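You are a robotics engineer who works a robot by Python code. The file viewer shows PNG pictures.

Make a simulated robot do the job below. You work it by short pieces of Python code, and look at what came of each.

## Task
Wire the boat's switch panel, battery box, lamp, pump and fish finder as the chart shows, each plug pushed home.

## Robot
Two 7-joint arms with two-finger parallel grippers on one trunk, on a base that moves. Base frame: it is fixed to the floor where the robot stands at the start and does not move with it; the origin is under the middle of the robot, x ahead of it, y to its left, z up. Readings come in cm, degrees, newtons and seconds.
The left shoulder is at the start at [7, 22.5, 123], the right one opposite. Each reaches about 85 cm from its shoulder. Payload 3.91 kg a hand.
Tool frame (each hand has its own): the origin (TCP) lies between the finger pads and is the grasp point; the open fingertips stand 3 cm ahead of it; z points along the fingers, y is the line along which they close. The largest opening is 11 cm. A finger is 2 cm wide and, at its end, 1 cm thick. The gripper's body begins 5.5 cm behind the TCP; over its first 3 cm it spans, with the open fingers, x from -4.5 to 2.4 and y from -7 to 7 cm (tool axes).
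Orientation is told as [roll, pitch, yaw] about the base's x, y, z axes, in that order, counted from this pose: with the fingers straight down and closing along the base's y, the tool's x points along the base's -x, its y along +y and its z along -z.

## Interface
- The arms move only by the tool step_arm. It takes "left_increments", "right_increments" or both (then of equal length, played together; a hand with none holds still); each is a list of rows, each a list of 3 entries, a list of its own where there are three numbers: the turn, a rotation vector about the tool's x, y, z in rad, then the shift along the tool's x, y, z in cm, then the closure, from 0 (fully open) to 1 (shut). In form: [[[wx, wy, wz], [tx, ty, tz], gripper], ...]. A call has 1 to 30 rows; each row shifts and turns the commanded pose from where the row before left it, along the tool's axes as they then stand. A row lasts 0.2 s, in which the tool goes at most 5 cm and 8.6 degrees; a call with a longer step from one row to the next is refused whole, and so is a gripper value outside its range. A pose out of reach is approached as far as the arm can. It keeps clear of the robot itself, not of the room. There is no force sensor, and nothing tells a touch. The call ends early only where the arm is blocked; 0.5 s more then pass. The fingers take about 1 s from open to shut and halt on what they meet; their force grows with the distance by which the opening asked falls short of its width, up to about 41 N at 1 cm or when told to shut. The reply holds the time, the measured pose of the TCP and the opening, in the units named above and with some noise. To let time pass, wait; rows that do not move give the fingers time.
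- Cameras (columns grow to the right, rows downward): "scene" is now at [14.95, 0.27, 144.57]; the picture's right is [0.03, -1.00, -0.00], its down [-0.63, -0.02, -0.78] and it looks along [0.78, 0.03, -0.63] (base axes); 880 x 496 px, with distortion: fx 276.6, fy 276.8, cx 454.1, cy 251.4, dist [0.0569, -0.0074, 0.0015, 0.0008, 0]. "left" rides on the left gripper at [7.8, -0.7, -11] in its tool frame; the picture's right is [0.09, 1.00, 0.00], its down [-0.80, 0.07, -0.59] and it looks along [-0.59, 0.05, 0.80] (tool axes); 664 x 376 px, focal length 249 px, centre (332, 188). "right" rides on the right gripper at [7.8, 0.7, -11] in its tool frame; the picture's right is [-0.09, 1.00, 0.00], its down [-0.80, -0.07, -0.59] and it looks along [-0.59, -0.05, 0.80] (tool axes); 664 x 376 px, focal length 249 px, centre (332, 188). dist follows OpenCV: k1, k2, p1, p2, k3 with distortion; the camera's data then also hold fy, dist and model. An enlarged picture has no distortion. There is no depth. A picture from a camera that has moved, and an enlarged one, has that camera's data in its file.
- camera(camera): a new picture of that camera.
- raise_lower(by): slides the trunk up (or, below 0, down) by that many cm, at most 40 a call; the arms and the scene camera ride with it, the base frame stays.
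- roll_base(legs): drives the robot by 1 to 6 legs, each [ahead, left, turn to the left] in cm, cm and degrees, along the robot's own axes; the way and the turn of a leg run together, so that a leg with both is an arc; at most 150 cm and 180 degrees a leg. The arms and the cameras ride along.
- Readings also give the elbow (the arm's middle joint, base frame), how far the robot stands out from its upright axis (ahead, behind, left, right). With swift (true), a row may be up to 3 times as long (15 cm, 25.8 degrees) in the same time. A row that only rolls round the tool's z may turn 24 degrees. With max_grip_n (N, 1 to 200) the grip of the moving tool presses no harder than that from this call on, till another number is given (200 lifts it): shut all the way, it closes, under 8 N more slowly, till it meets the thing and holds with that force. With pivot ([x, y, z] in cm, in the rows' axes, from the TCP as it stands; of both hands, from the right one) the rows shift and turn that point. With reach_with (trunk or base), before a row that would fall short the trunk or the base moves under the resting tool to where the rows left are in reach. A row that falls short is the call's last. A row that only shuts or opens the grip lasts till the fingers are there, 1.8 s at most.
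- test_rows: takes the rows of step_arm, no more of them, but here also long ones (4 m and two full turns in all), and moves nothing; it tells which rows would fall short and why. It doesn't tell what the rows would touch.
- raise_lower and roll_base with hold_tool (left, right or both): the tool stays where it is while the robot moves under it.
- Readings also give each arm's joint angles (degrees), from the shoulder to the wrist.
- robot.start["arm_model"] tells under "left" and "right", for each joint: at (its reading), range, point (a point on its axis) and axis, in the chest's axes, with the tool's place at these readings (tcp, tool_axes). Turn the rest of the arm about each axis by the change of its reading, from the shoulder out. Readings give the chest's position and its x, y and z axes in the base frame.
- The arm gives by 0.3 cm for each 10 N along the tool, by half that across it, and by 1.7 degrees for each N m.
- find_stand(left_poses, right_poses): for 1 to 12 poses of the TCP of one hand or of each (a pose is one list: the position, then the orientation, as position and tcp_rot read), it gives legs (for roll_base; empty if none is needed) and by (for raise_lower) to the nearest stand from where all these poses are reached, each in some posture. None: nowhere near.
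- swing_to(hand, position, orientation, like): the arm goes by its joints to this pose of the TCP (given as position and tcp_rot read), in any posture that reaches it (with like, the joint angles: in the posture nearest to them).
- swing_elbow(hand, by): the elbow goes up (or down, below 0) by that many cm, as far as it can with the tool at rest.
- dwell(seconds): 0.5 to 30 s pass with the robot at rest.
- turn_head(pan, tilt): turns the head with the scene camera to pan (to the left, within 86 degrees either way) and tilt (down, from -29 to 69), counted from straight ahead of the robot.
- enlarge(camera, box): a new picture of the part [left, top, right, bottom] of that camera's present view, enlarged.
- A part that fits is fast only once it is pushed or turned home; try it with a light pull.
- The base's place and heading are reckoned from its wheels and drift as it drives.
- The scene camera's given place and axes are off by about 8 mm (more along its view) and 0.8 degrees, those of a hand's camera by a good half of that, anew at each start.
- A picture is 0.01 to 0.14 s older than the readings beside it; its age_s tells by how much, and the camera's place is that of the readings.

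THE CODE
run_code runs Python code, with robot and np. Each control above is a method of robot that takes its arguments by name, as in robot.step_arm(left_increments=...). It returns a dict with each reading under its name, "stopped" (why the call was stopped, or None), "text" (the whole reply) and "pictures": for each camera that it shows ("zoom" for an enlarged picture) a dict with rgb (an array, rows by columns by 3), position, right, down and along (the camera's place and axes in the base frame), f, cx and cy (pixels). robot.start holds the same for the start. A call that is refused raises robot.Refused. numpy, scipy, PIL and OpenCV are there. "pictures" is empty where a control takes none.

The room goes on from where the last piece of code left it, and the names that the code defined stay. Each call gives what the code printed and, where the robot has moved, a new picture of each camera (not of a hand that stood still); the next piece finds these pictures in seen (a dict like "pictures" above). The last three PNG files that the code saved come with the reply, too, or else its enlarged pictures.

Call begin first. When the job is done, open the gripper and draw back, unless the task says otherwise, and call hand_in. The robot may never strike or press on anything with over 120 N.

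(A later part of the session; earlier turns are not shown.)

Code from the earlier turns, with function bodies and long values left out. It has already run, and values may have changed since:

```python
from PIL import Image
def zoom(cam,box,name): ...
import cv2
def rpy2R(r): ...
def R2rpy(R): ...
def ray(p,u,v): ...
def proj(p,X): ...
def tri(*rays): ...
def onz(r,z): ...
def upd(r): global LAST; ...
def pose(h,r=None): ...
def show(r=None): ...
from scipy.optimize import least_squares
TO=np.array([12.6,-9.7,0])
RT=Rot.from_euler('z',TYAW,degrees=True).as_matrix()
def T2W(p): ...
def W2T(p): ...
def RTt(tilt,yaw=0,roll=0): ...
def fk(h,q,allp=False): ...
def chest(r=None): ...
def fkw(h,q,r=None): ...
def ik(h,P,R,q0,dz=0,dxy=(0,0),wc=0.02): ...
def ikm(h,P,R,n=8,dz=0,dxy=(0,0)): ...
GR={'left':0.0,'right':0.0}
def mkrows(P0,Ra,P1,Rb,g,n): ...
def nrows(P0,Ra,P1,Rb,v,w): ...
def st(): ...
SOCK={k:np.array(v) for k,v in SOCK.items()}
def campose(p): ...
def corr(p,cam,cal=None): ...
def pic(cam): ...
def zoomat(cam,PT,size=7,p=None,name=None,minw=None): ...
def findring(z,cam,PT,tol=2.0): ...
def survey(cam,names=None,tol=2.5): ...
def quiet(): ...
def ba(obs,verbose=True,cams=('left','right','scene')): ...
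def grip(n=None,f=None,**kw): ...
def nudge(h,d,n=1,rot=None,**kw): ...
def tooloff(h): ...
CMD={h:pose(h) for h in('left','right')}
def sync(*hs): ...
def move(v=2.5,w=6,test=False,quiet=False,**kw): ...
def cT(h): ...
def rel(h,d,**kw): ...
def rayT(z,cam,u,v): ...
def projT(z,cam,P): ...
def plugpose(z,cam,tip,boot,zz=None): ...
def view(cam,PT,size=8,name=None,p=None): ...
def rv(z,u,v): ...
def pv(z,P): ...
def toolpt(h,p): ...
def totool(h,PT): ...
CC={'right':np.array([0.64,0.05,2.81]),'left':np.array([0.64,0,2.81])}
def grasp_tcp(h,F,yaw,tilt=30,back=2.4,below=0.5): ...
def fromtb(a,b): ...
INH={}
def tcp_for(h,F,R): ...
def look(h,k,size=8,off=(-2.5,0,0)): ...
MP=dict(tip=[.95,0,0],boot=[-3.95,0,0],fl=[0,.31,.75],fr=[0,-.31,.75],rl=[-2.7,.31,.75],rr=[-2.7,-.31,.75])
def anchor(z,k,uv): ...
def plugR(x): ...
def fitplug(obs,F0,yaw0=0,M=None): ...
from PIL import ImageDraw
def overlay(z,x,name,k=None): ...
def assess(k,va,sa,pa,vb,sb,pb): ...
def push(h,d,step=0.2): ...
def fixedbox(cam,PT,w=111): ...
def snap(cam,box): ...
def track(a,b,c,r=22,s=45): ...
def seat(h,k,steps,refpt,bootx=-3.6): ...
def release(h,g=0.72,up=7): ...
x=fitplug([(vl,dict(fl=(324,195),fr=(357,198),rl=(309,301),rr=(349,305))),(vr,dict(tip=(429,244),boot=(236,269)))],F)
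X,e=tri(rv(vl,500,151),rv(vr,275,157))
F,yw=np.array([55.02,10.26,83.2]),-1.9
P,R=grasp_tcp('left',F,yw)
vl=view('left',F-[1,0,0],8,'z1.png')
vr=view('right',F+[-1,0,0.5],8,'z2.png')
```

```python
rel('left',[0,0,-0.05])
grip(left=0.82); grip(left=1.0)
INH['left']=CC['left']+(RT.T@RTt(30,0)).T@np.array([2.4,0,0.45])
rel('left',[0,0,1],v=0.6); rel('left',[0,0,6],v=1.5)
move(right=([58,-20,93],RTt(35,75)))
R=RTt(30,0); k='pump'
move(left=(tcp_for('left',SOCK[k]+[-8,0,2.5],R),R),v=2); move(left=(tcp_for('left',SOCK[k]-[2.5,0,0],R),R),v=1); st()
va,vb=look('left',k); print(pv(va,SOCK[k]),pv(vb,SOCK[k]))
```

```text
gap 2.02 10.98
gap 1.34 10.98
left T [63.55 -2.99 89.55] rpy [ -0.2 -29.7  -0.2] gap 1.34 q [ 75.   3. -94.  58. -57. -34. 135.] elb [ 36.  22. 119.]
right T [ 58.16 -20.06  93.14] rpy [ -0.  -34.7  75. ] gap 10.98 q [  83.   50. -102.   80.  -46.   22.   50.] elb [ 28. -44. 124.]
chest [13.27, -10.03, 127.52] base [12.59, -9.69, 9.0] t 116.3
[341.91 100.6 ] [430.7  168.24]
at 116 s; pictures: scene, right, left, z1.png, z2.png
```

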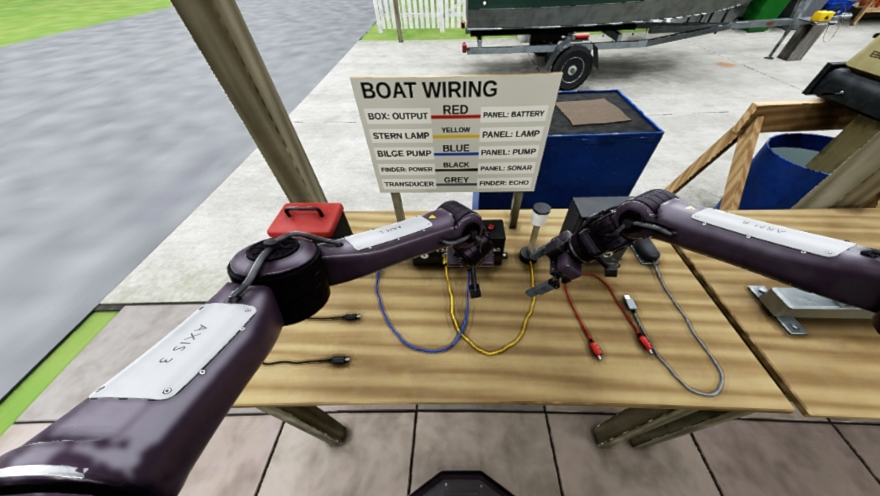

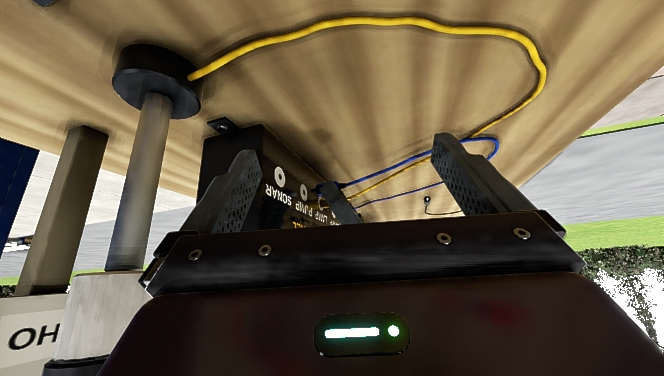

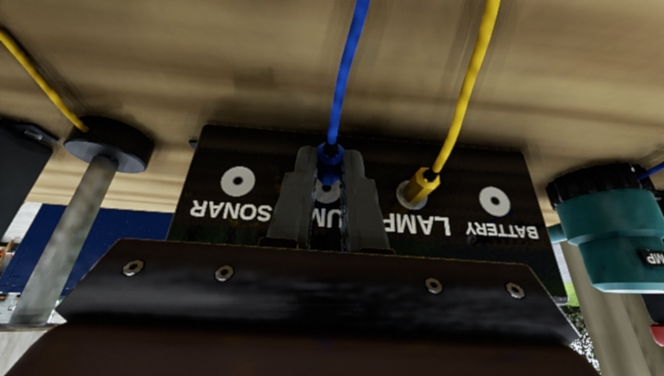

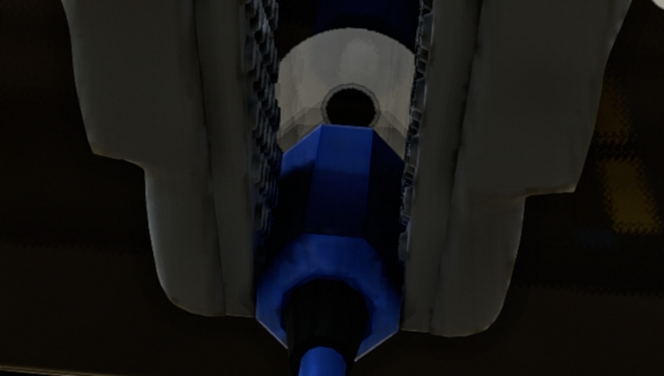

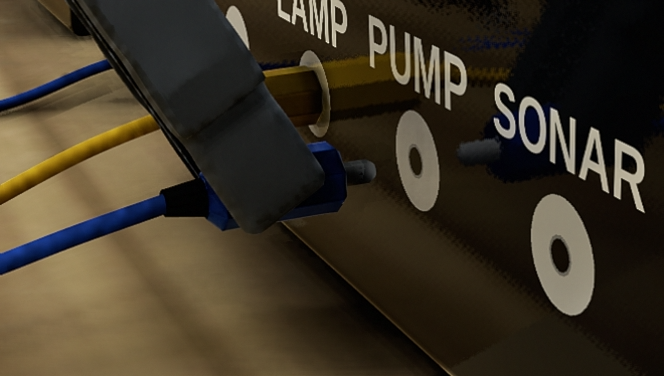

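```python
x,e=assess(k,va,(350,108),dict(fl=(322,124),fr=(374,128),rl=(302,234),rr=(365,238)),vb,(417,161),dict(tip=(376,170),boot=(163,203)))
assert abs(e[1])<.5 and abs(e[2])<.5
rel('left',[-e[0]-0.35,-e[1],-e[2]],v=0.5)
va,vb=look('left',k,off=(-1.5,0,0))
```

```text
res [ 1. -0. -0. -0.  1. -2. -2. -1. -3.  2.  1.  4. -0.]
F-sock [-2.06 -0.06 -0.07] tip-sock [-1.11 -0.06 -0.07] yaw,pitch,roll [ 0.   0.2 -0.2]
at 118 s; pictures: scene, left, z1.png, z2.png
```

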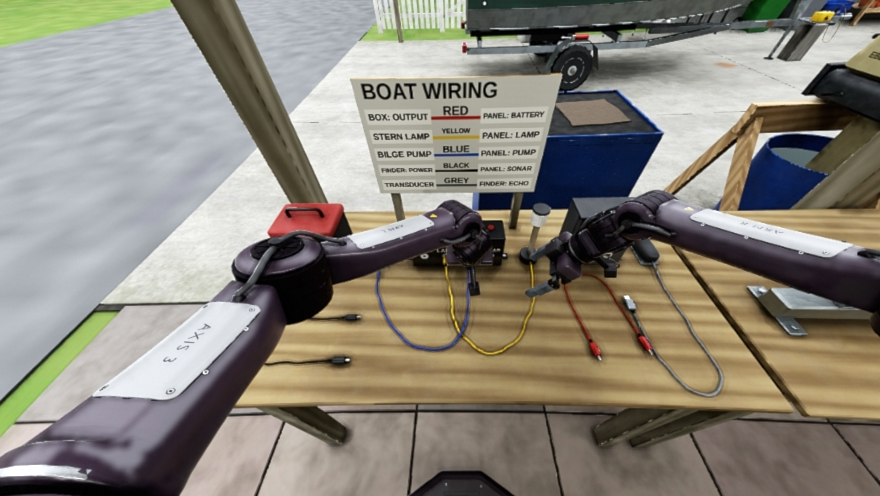

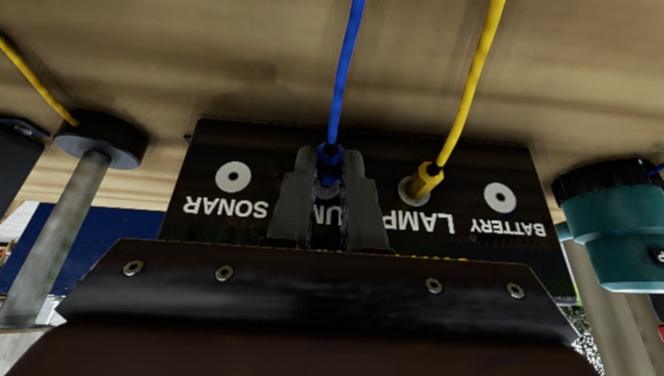

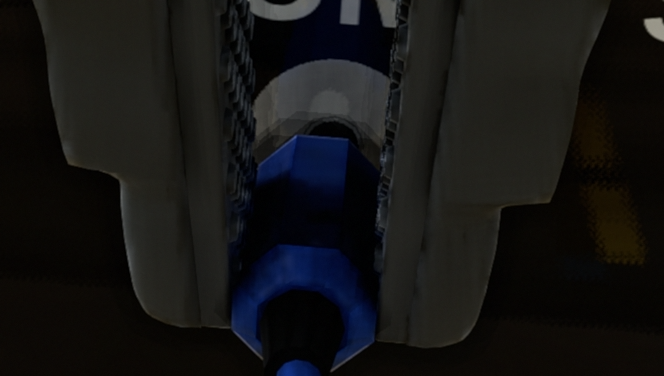

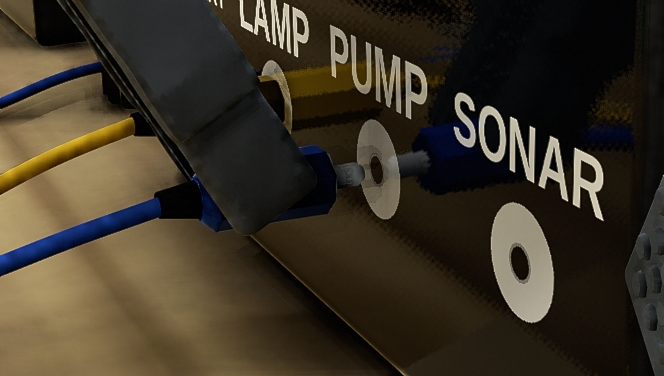

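```python
x,e=assess(k,va,(332,143),dict(fl=(297,135),fr=(349,139),rl=(277,245),rr=(340,249)),vb,(378,169),dict(tip=(365,174),boot=(157,206)))
assert abs(e[1])<.3 and abs(e[2])<.3
rel('left',[0.15,-e[1]*0.8,-e[2]*0.8],v=0.3)
push('left',-e[0]+0.3)
va,vb=look('left',k,off=(-1.5,0,0))
```

```text
res [ 1.  1.  0.  0.  1. -1. -2. -1. -3. -0.  1.  2. -0.]
F-sock [-1.31  0.07 -0.08] tip-sock [-0.36  0.07 -0.07] yaw,pitch,roll [ 0.1  0.2 -0.7]
lag [-0.22 -0.05 -0.1 ] rot [-0.2  0.6 -0.4] gap 1.34
at 119 s; pictures: scene, left, z1.png, z2.png
```

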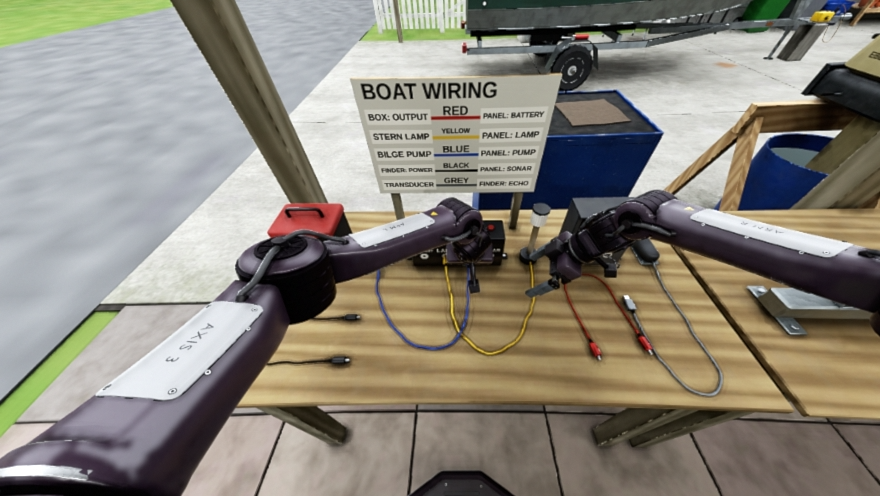

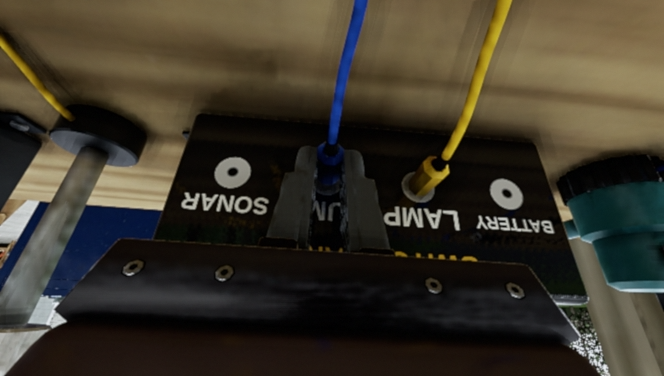

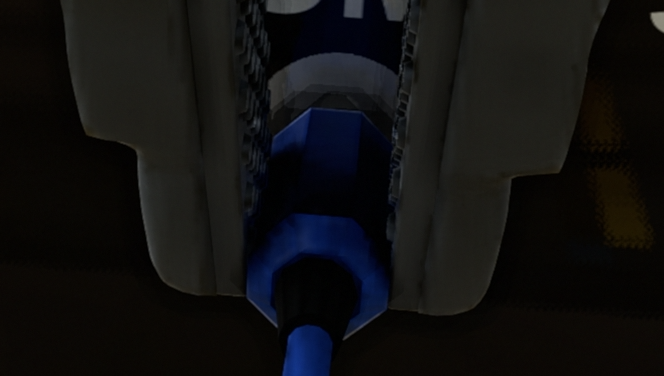

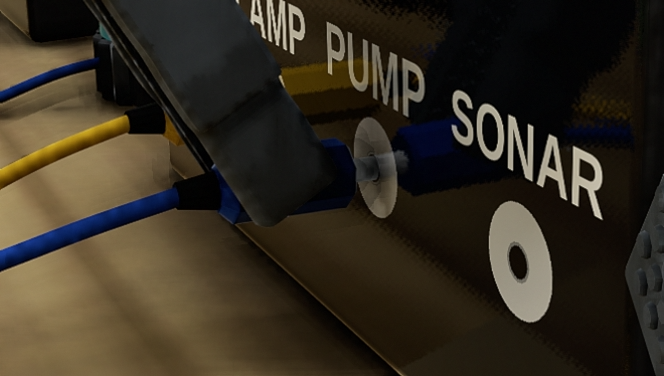

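```python
seat('left','pump',[0.25,0.3,0.3],SOCK['son'],bootx=-4.4)
```

```text
lag [-0.41 -0.08 -0.02] rot [ 0.   0.6 -0.3] gap 1.34
  step 0.25 plug moved in by mm 1.31
lag [-0.35 -0.2  -0.01] rot [ 0.   0.7 -0.3] gap 1.34
  step 0.3 plug moved in by mm 2.58
lag [-0.32 -0.06 -0.07] rot [ 0.   0.7 -0.4] gap 1.34
  step 0.3 plug moved in by mm 6.67
at 121 s; pictures: scene, left, z1.png
```

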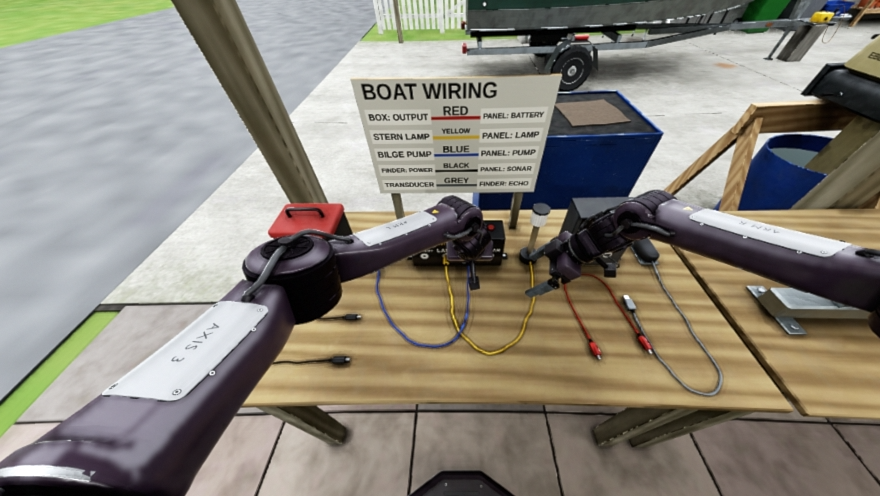

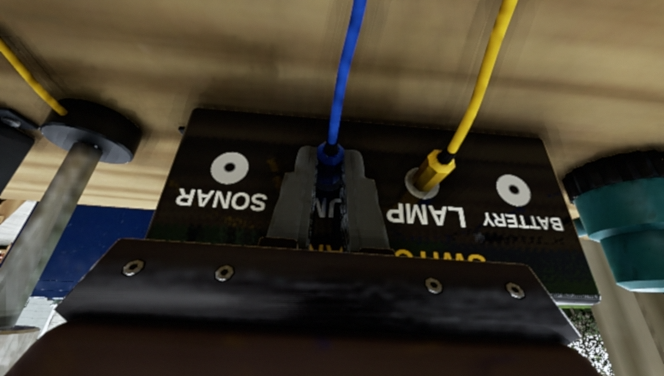

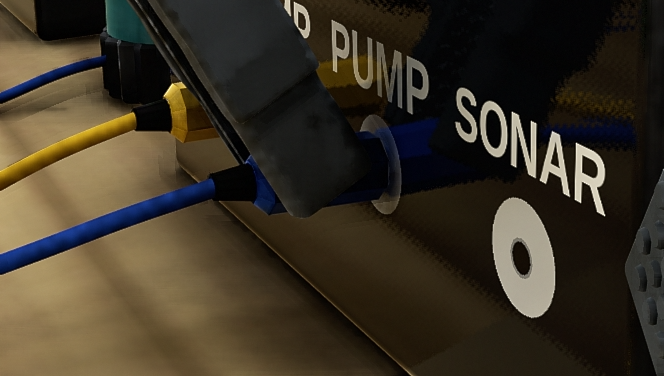

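```python
seat('left','pump',[0.2,0.15,-0.45,-0.25,0.55,-0.4],SOCK['son'],bootx=-3.9)
```

```text
lag [-0.49 -0.06 -0.06] rot [ 0.1  1.  -0.4] gap 1.34
  step 0.2 plug moved in by mm 0.16
lag [-0.64 -0.06 -0.06] rot [ 0.1  1.  -0.4] gap 1.34
  step 0.15 plug moved in by mm -0.09
lag [-0.2  -0.06 -0.07] rot [ 0.2  0.9 -0.3] gap 1.34
  step -0.45 plug moved in by mm 0.21
lag [ 0.03 -0.06 -0.09] rot [-0.1  0.6 -0.2] gap 1.34
  step -0.25 plug moved in by mm 0.6
lag [-0.51 -0.05 -0.08] rot [ 0.   0.7 -0.4] gap 1.34
  step 0.55 plug moved in by mm 0.14
lag [-0.11 -0.04 -0.09] rot [-0.1  0.5 -0.3] gap 1.34
  step -0.4 plug moved in by mm 0.37
at 126 s; pictures: scene, z1.png
```

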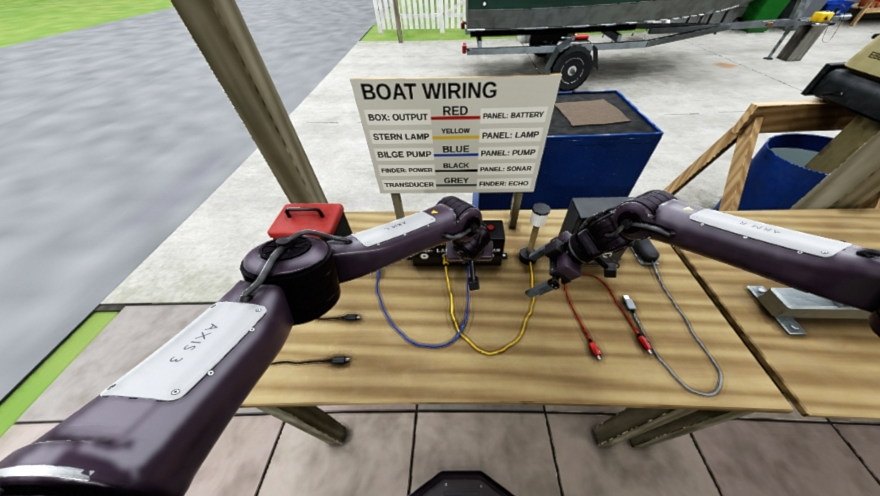

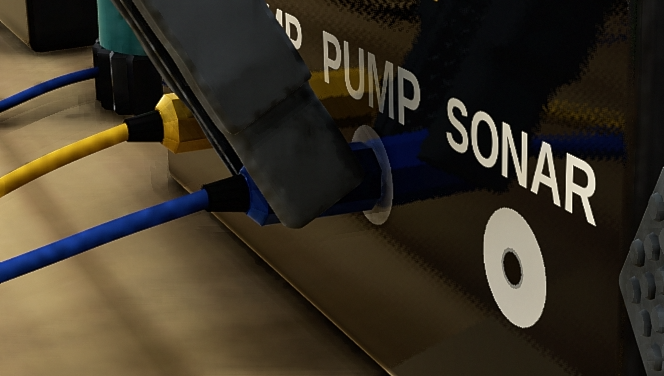

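```python
release('left'); st()
v=view('right',SOCK['pump']-[1.5,0,0],8,'z1.png'); v=view('left',SOCK['pump']+[-1.5,3,0],14,'z2.png')
```

```text
gap 3.05 10.98
left T [61.68 -2.65 96.78] rpy [ -0.2 -30.1   0.2] gap 3.05 q [ 80.   7. -89.  69. -69. -35. 145.] elb [ 37.  24. 123.]
right T [ 58.28 -19.92  93.08] rpy [ -0.1 -34.9  75.1] gap 10.98 q [  82.   50. -102.   79.  -46.   22.   50.] elb [ 28. -44. 125.]
chest [13.29, -10.1, 127.74] base [12.59, -9.69, 9.0] t 128.5
at 129 s; pictures: scene, left, z1.png, z2.png
```

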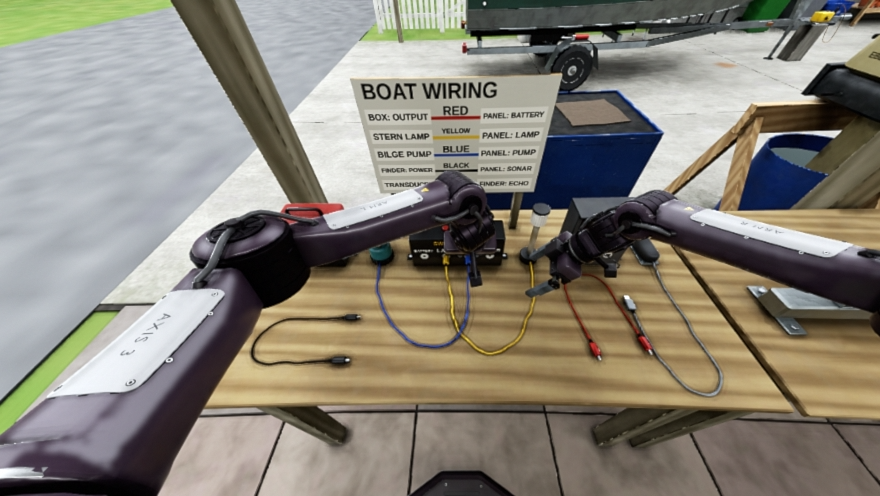

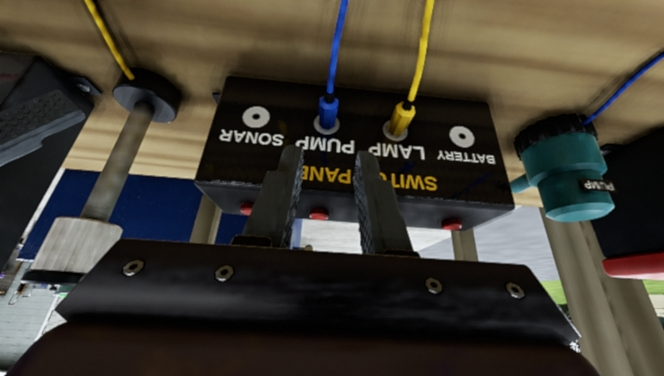

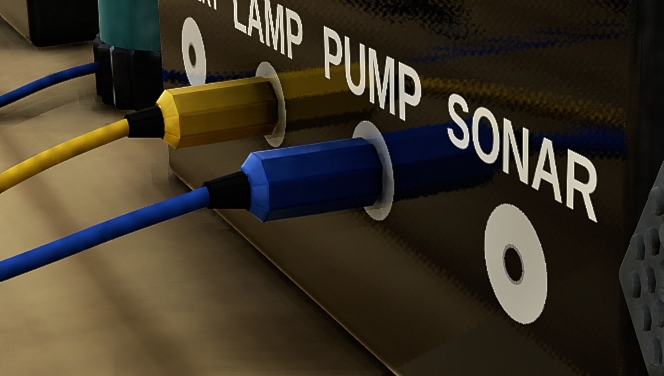

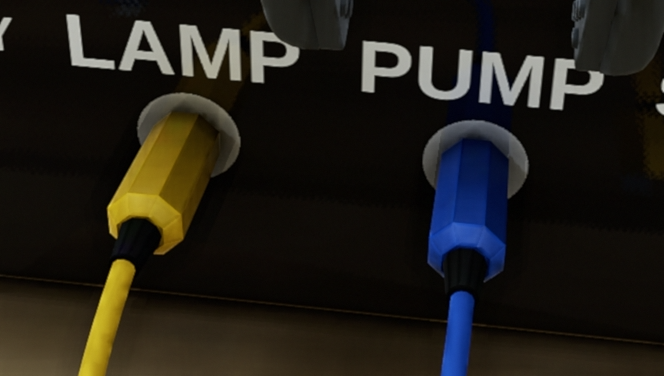

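```python
move(left=([50,25,100],RTt(25,-40)),right=([48,-45,104],RTt(25,60)))
def topmap(name='z3.png',X=(25,80),Y=(-70,62),z=82.8,s=8):
    ims=[]
    xs=np.arange(X[1],X[0],-1/s); ys=np.arange(Y[1],Y[0],-1/s); G=np.stack(np.meshgrid(xs,ys,indexing='ij')+[np.full((len(xs),len(ys)),z)] if isinstance(np.meshgrid(xs,ys),list) else list(np.meshgrid(xs,ys,indexing='ij'))+[np.full((len(xs),len(ys)),z)],-1)
    p=pic('scene'); cs=np.array([projT(p,'scene',[a,b,z]) for a in X for b in Y]); l,t=np.maximum(cs.min(0),0); r_,b_=np.minimum(cs.max(0),[880,496])
    zz=corr(robot.enlarge(camera='scene',box=[int(l),int(t),int(r_),int(b_)])['pictures']['zoom'],'scene')
    D=G@RT.T+TO-zz['position']; w=D@zz['along']; u=zz['cx']+zz['f']*(D@zz['right'])/w; v=zz['cy']+zz['f']*(D@zz['down'])/w
    im=Image.fromarray(cv2.remap(zz['rgb'],u.astype('f4')-.5,v.astype('f4')-.5,cv2.INTER_LINEAR)); Dr=ImageDraw.Draw(im)
    for a in range(int(np.ceil(X[0]/10))*10,X[1],10):
        Dr.text((0,(X[1]-a)*s),str(a),fill=(0,255,255))
        for b in range(int(np.ceil(Y[0]/10))*10,Y[1],10):
            uu,vv=(Y[1]-b)*s,(X[1]-a)*s; Dr.line([uu-2,vv,uu+2,vv],fill=(0,255,255)); Dr.line([uu,vv-2,uu,vv+2],fill=(0,255,255)); Dr.text((uu,0),str(b),fill=(0,255,255))
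    im.save(name)
move(left=([42,45,100],RTt(25,-80)))
topmap(); st()
```

```text
left T [ 42.1   45.09 100.03] rpy [ -0.3 -25.1 -80.1] gap 3.05 q [ 80.  85. -85.  87. -80.  24.  13.] elb [ 11.  52. 127.]
right T [ 48.3  -44.9  104.11] rpy [  0.  -24.7  60. ] gap 10.98 q [ 102.   82. -102.   86.  -75.   22.   38.] elb [ 14. -52. 129.]
chest [12.94, -9.83, 127.81] base [12.59, -9.69, 9.0] t 135.1
at 135 s; pictures: scene, right, left, z3.png
```

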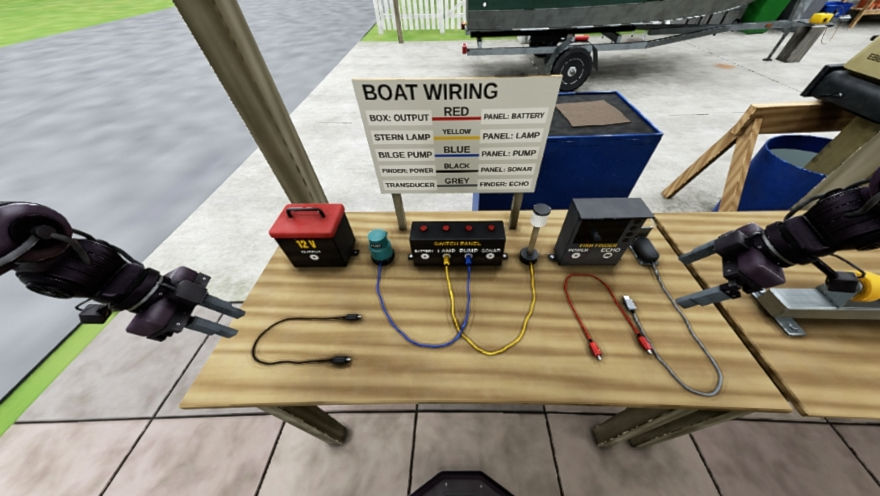

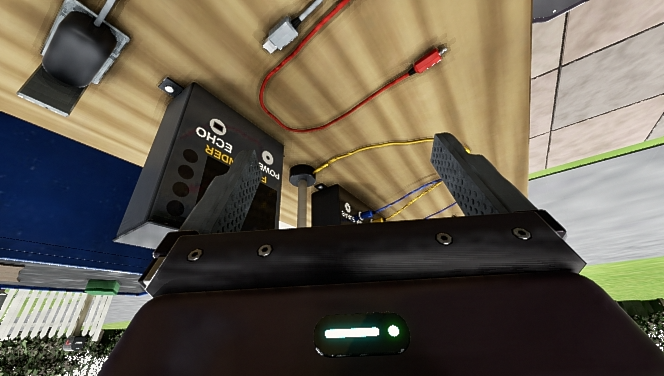

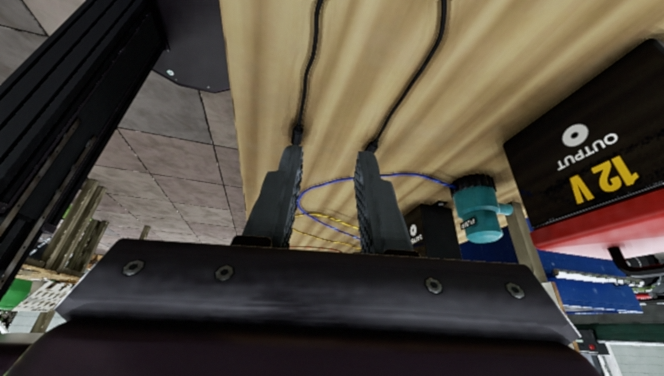

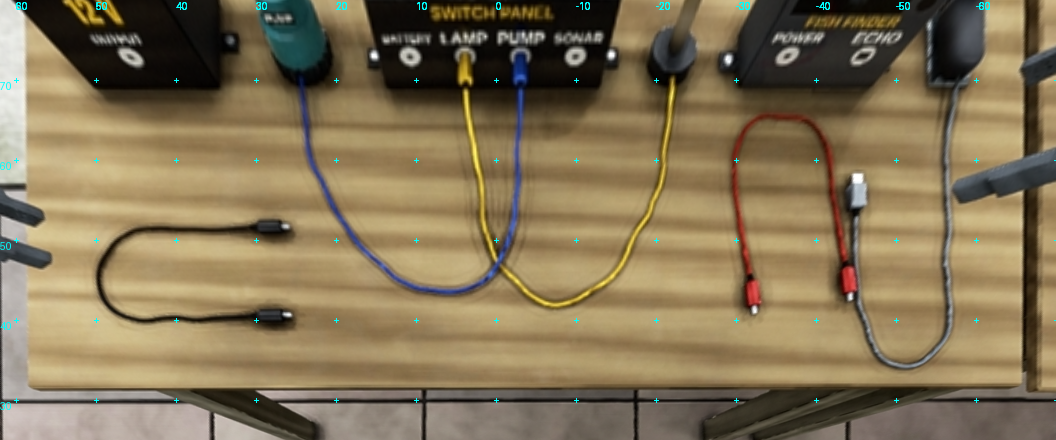

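```python
def bright(z,name,g=0.55):
    Image.fromarray((255*(z['rgb']/255.)**g).astype('u1')).save(name)
F,yw=np.array([40.5,26.5,83.2]),-90
P,R=grasp_tcp('left',F,yw); GR['left']=0.68
move(left=(P+[0,0,4.5],R),test=True); move(left=([38,6,85.3],R),test=True)
move(left=(P+[0,0,4.5],R)); st()
vl=view('left',F+[0,1.5,0],9); bright(vl,'z1.png')
```

```text
every row is in reach
every row is in reach
left T [40.75 29.47 89.68] rpy [ -0.3 -30.  -89.9] gap 3.57 q [ 69.  76. -94. 102. -56.  18.  24.] elb [ 15.  51. 125.]
right T [ 48.29 -44.95 104.09] rpy [  0.  -24.7  60. ] gap 10.98 q [ 102.   82. -102.   86.  -75.   22.   38.] elb [ 14. -52. 129.]
chest [13.0, -9.76, 127.87] base [12.59, -9.69, 9.0] t 137.3
at 137 s; pictures: scene, left, z1.png
```

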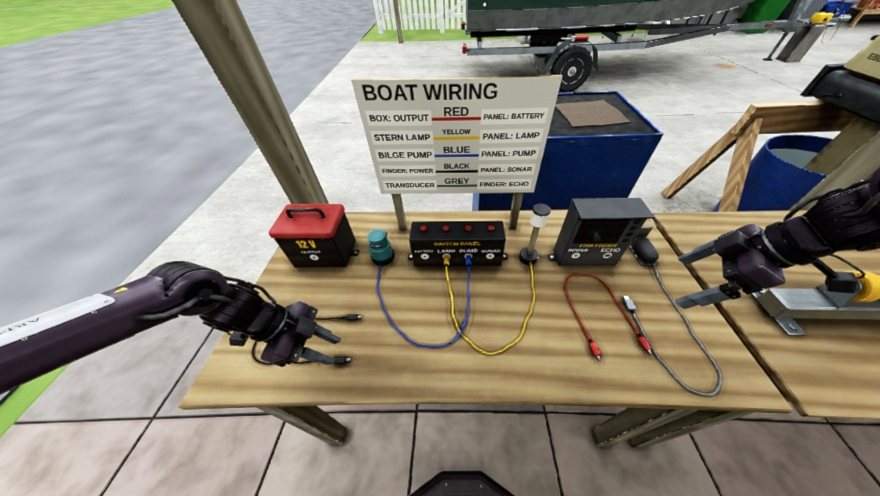

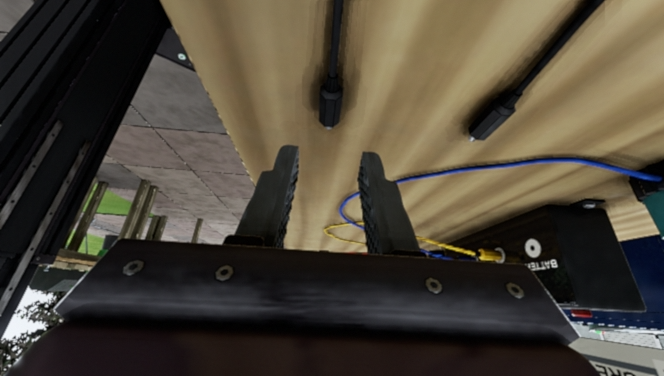

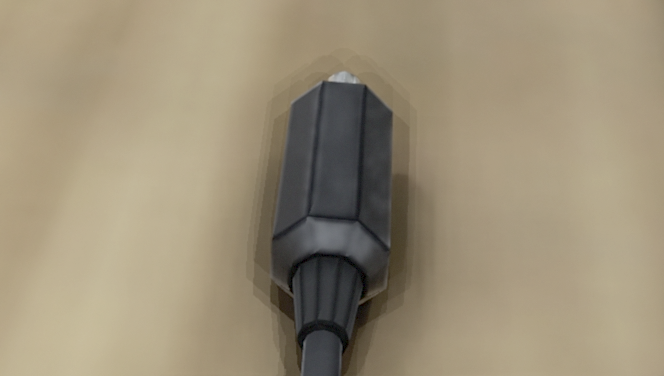

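```python
MP.update(fl2=[0,.75,.31],fr2=[0,-.75,.31],rl2=[-2.7,.75,.31],rr2=[-2.7,-.75,.31])
def fitflat(z,d,F0,yaw0,zz=83.2,M=None):
    M=M or MP
    def f(x):
        R=plugR([0,0,0,x[2],0,0]); return np.concatenate([pv(z,np.r_[x[:2],zz]+R@np.array(M[n]))-np.array(uv) for n,uv in d.items()])
    s=least_squares(f,np.r_[F0[:2],yaw0]); print('res',s.fun.round(0),'F',s.x); return np.r_[s.x[:2],zz],s.x[2]
F,yw=fitflat(vl,dict(fl=(323,82),fr=(365,84),rl=(308,216),rr=(358,220),fl2=(291,105),fr2=(392,112),rl2=(272,237),rr2=(391,250)),F,yw)
def descend(h,F,yw,tilt=30,**kw):
    P,R=grasp_tcp(h,F,yw,tilt,**kw); print('lag',W2T(pose(h)[0])-cT(h))
    move(**{h:(P+[0,0,2],R)},v=1.5); move(**{h:(P,R)},v=0.6); print('lag',W2T(pose(h)[0])-cT(h))
    a=np.array([np.cos(np.radians(yw)),np.sin(np.radians(yw)),0]); z=view(h,F-a*1.2,8); bright(z,'z1.png',0.7); return z
vl=descend('left',F,yw)
```

```text
res [-1. -2.  0. -0. -0.  0.  0.  0. -1. -3.  2. -1. -1.  3.  0.  1.] F [ 40.46  26.7  -88.88]
lag [ 0.25  0.07 -0.12]
OFF left [ 0.37  0.08 -0.22] 0.5439047558692968
lag [ 0.07  0.13 -0.11]
at 141 s; pictures: scene, left, z1.png
```

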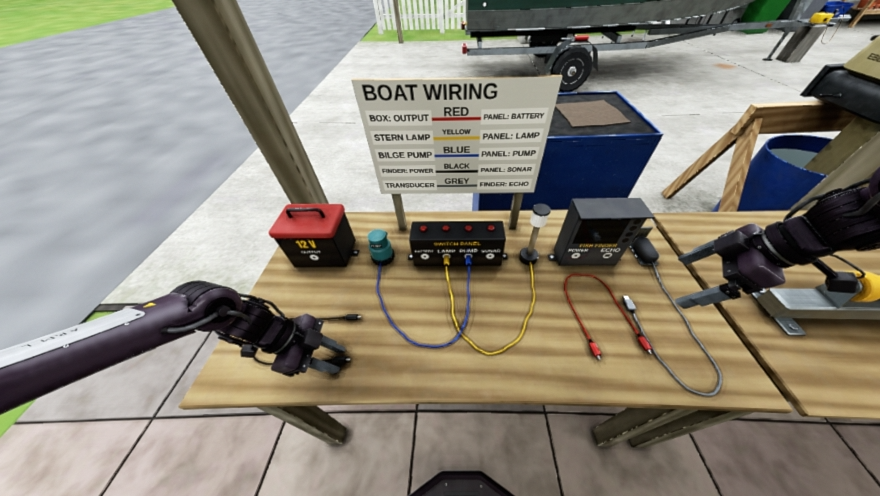

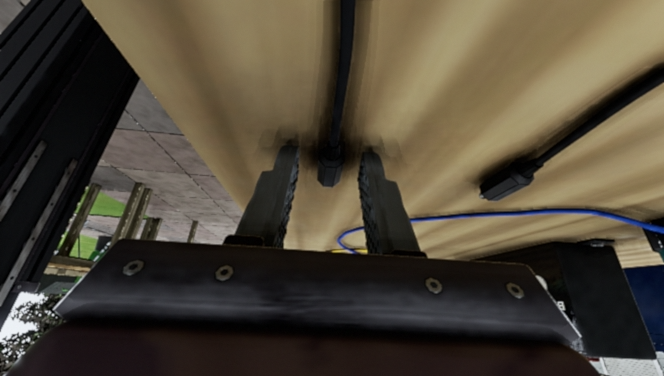

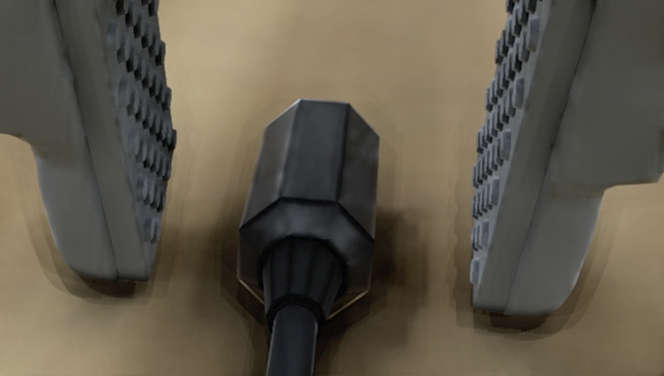

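```python
def close(h): grip(**{h:0.82}); grip(**{h:1.0})
close('left'); z0=cT('left')[2]
rel('left',[0,0,2],v=0.8)
move(left=([37.8,6,z0+2],RTt(30,-88)),v=1.5)
move(left=([37.8,6,z0+0.1],None),v=0.6); st()
topmap()
```

```text
gap 1.94 10.98
gap 1.36 10.98
OFF left [ 0.02  0.34 -0.16] 0.4358898157344429
left T [37.82  6.34 85.24] rpy [ -0.3 -30.  -88.2] gap 1.36 q [ 64.  49. -98. 110. -43.  -8.  51.] elb [ 26.  44. 118.]
right T [ 48.33 -45.03 104.06] rpy [ -0.1 -24.8  60. ] gap 10.98 q [ 102.   82. -102.   86.  -75.   22.   38.] elb [ 14. -52. 129.]
chest [13.02, -10.01, 127.67] base [12.59, -9.69, 9.0] t 148.5
at 148 s; pictures: scene, left, z3.png
```

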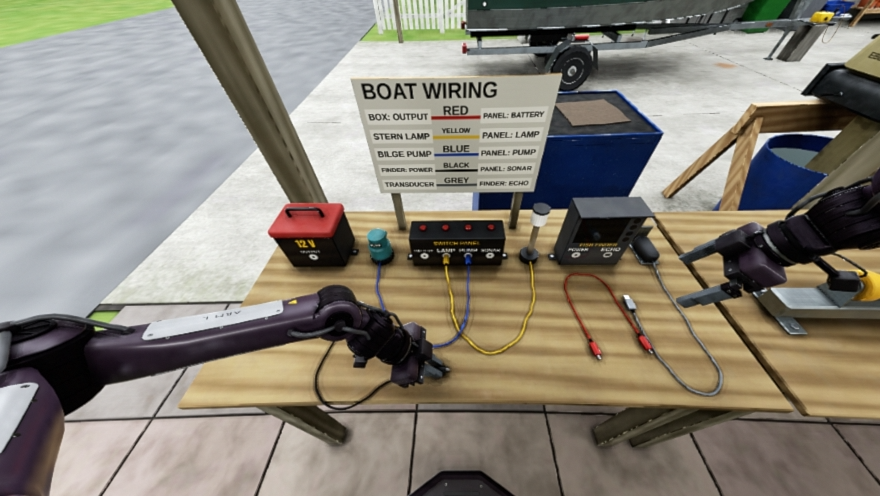

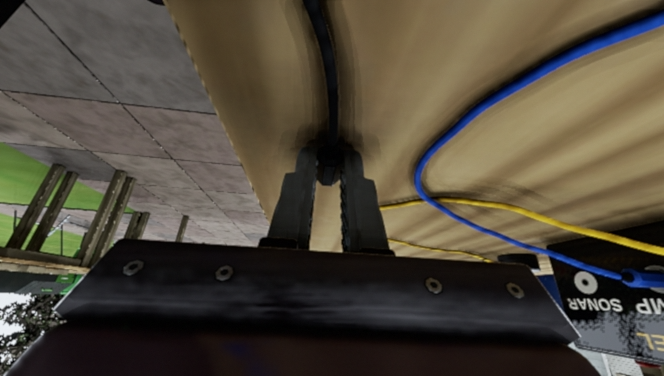

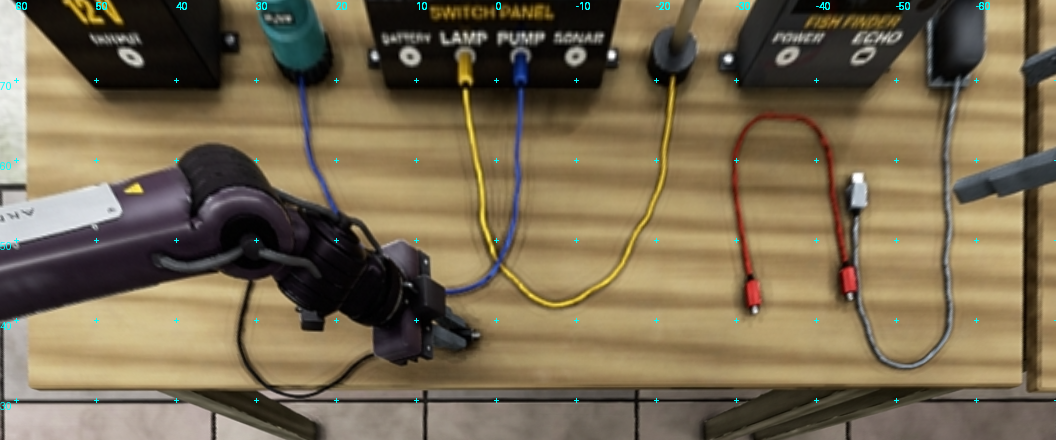

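```python
move(left=([38.8,6,z0+0.5],RTt(30,-82)),v=0.6,w=3); rel('left',[0,0,-0.45],v=0.3)
grip(left=0.8); grip(left=0.72)
rel('left',[0,0,3],v=1); move(left=([44,42,98],RTt(30,-85)),v=3)
topmap()
```

```text
gap 2.16 10.98
gap 3.07 10.98
at 156 s; pictures: scene, left, z3.png
```

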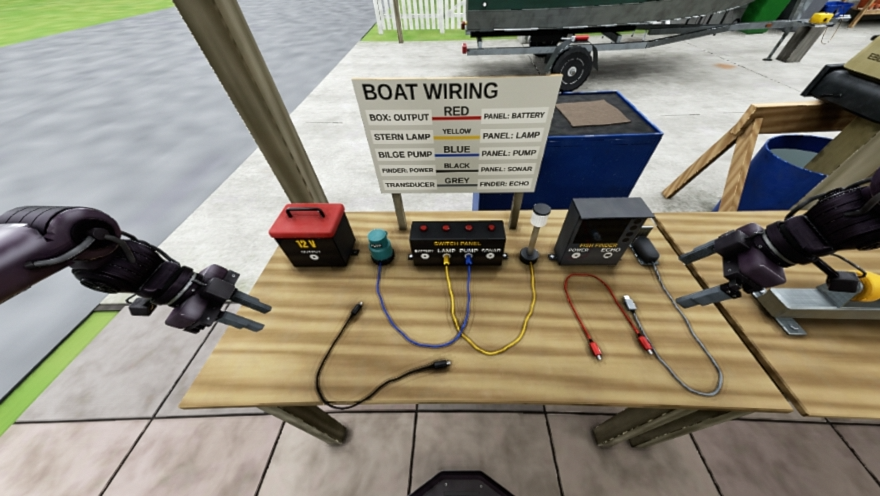

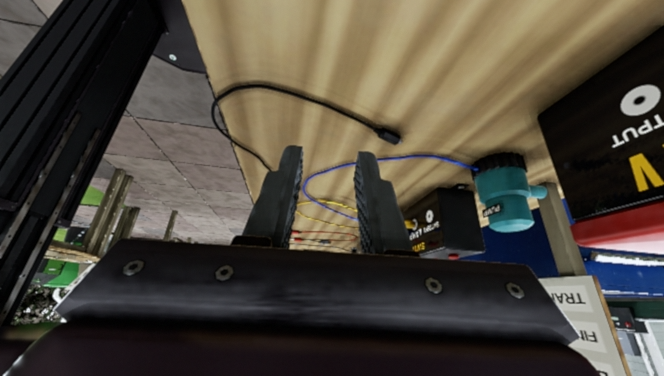

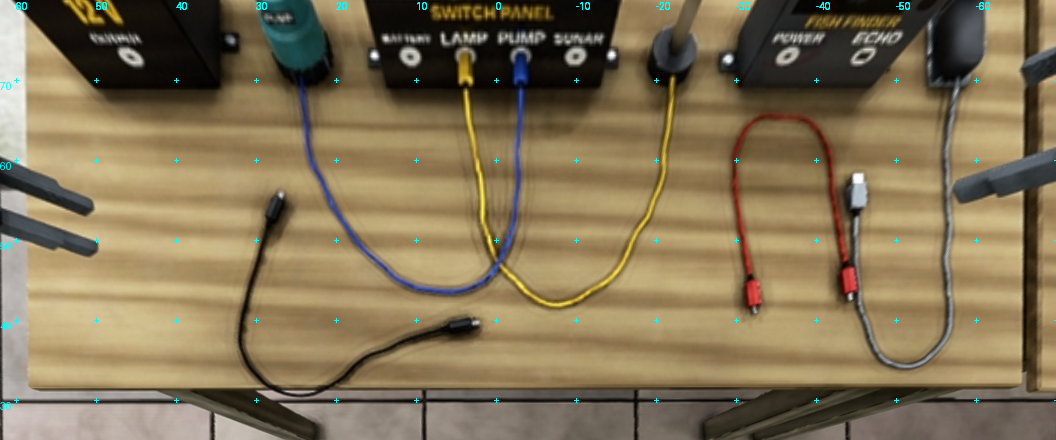

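```python
F,yw=np.array([55.0,27.1,83.2]),-22
P,R=grasp_tcp('left',F,yw); GR['left']=0.68
move(left=(P+[0,0,9],R),v=3);move(left=(P+[0,0,4.5],R)); st()
move(left=([66.5,-9.2,89.6],RTt(30,0)),test=True)
print(ik('left',T2W([66.5,-9.2,89.6]),RTt(30,0),np.array([75,3,-94,58,-57,-34,135.])))
vl=view('left',F+[-1.4,.5,0],9); bright(vl,'z1.png')
```

```text
OFF left [-0.06  0.39  0.04] 0.26451793444141497
left T [52.25 28.58 89.84] rpy [ -0.1 -29.8 -22.1] gap 3.55 q [ 67.  69. -92. 104. -38. -16.  92.] elb [ 19.  50. 123.]
right T [ 48.24 -45.11 104.19] rpy [  0.  -24.8  60. ] gap 10.98 q [ 102.   82. -102.   86.  -75.   22.   38.] elb [ 13. -52. 129.]
chest [13.0, -9.88, 127.9] base [12.59, -9.69, 9.0] t 160.0
every row is in reach
(array([ 56.21, -12.44, -54.12,  36.68, -28.4 , -58.81,  78.5 ]), np.float64(0.0024187003640934873), np.float64(10.561265205544638))
at 160 s; pictures: scene, left, z1.png
```

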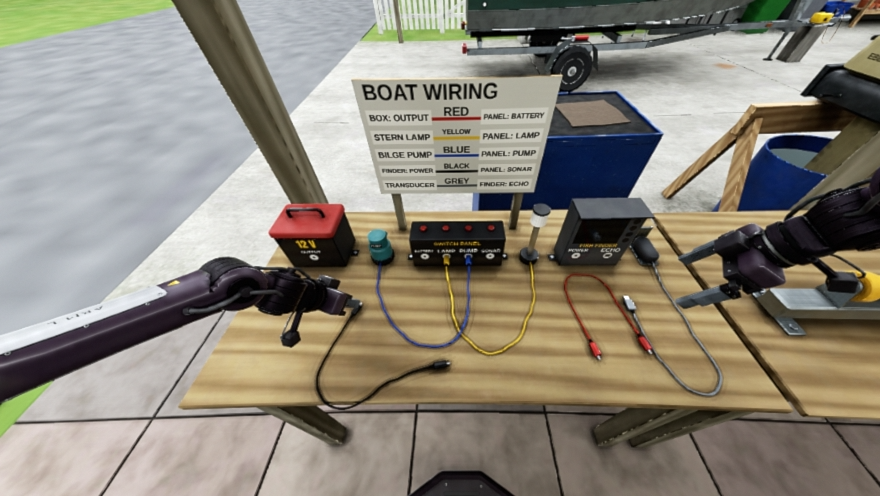

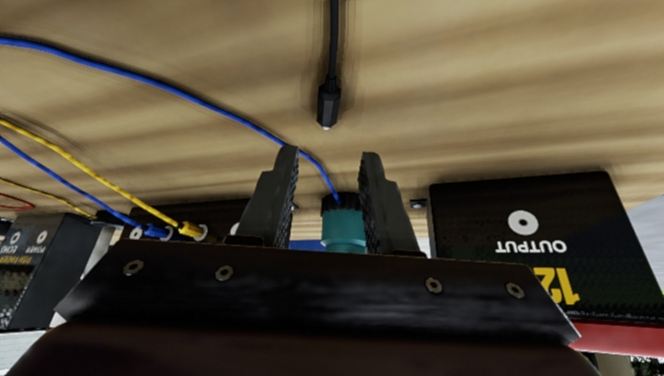

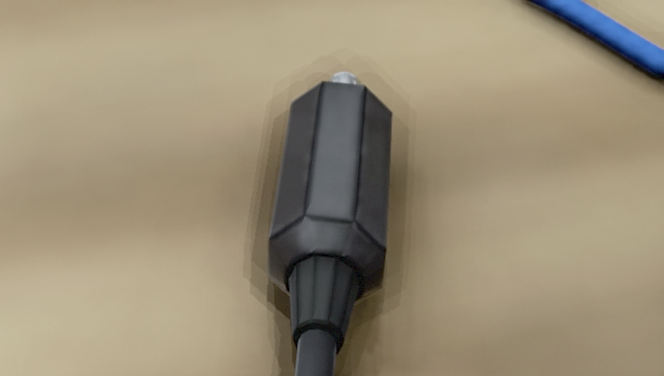

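```python
F,yw=fitflat(vl,dict(fl=(323,82),fr=(365,85),rl=(304,216),rr=(354,221),fl2=(290,104),fr2=(392,114),rl2=(269,237),rr2=(386,251)),F,yw)
CMD['left']=(CMD['left'][0]+RT@np.array([0.1,.15,-.05]),CMD['left'][1])
vl=descend('left',F,yw)
```

```text
res [-1. -2.  0. -1. -0.  0.  0.  1. -0. -2.  2. -2. -2.  3.  1.  2.] F [ 54.74  27.06 -22.69]
lag [-0.16  0.24  0.09]
lag [ 0.03  0.09 -0.13]
at 162 s; pictures: scene, left, z1.png
```

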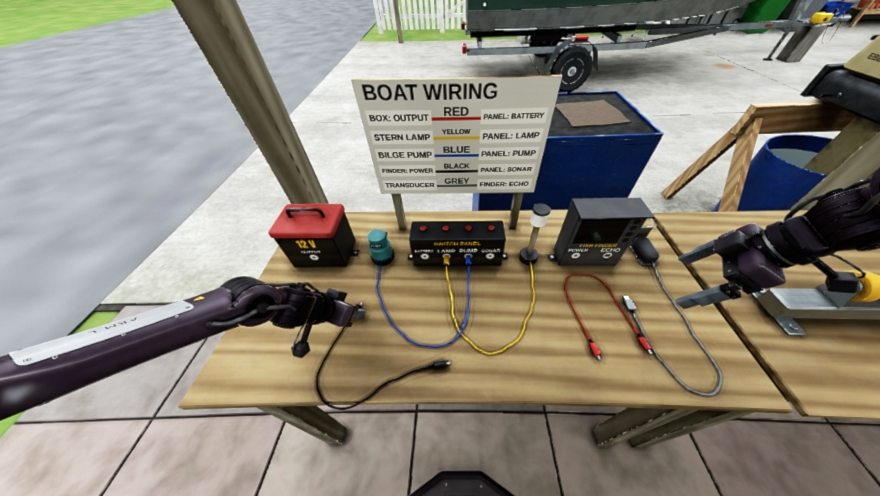

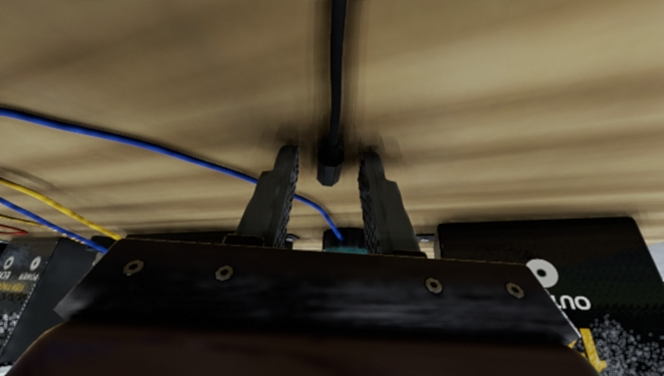

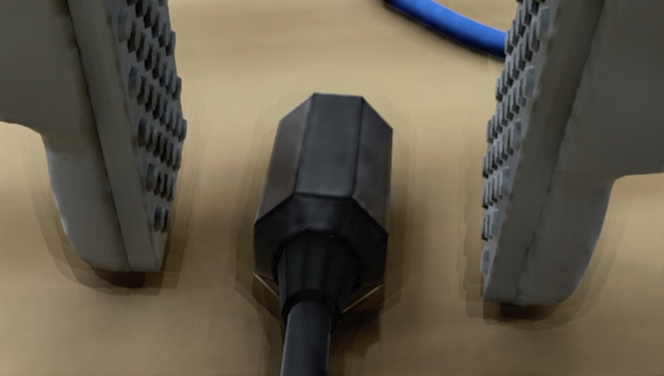

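```python
close('left')
rel('left',[0,0,1],v=0.6); rel('left',[0,0,7],v=1.5)
move(right=([50,-32,97],RTt(35,72))); move(right=([56.5,-26,93],RTt(35,72)))
k='son'; R=RTt(30,0)
move(left=([55,8,93.5],RTt(30,-25)),v=1.5)
Image.fromarray(pic('scene')['rgb']).save('z3.png')
move(left=(tcp_for('left',SOCK[k]+[-7,0,3],R),R),v=1.5); move(left=(tcp_for('left',SOCK[k]-[2.8,0,0],R),R),v=1); st()
def look(h,k,size=8,off=(-2.5,0,0),g=0.65):
    o='left' if h=='right' else 'right'
    c=SOCK[k]+np.array(off); va=view(h,c,size); vb=view(o,c,size); bright(va,'z1.png',g); bright(vb,'z2.png',g); return va,vb
va,vb=look('left',k); print(pv(va,SOCK[k]),pv(vb,SOCK[k]))
```

```text
gap 1.98 10.98
gap 1.32 10.98
OFF right [ 0.4   0.06 -0.13] 0.3139607312702141
left T [63.18 -9.18 89.53] rpy [ -0.2 -29.8   0. ] gap 1.32 q [ 72.  -8. -88.  45. -56. -38. 130.] elb [ 35.  17. 118.]
right T [ 56.79 -26.22  92.79] rpy [  0.2 -34.7  71.8] gap 10.98 q [  84.   58. -104.   81.  -46.   24.   48.] elb [ 25. -47. 125.]
chest [13.21, -10.11, 127.31] base [12.59, -9.69, 9.0] t 179.1
[340.16 104.67] [426.47 166.31]
at 179 s; pictures: scene, right, left, z3.png, z1.png, z2.png
```

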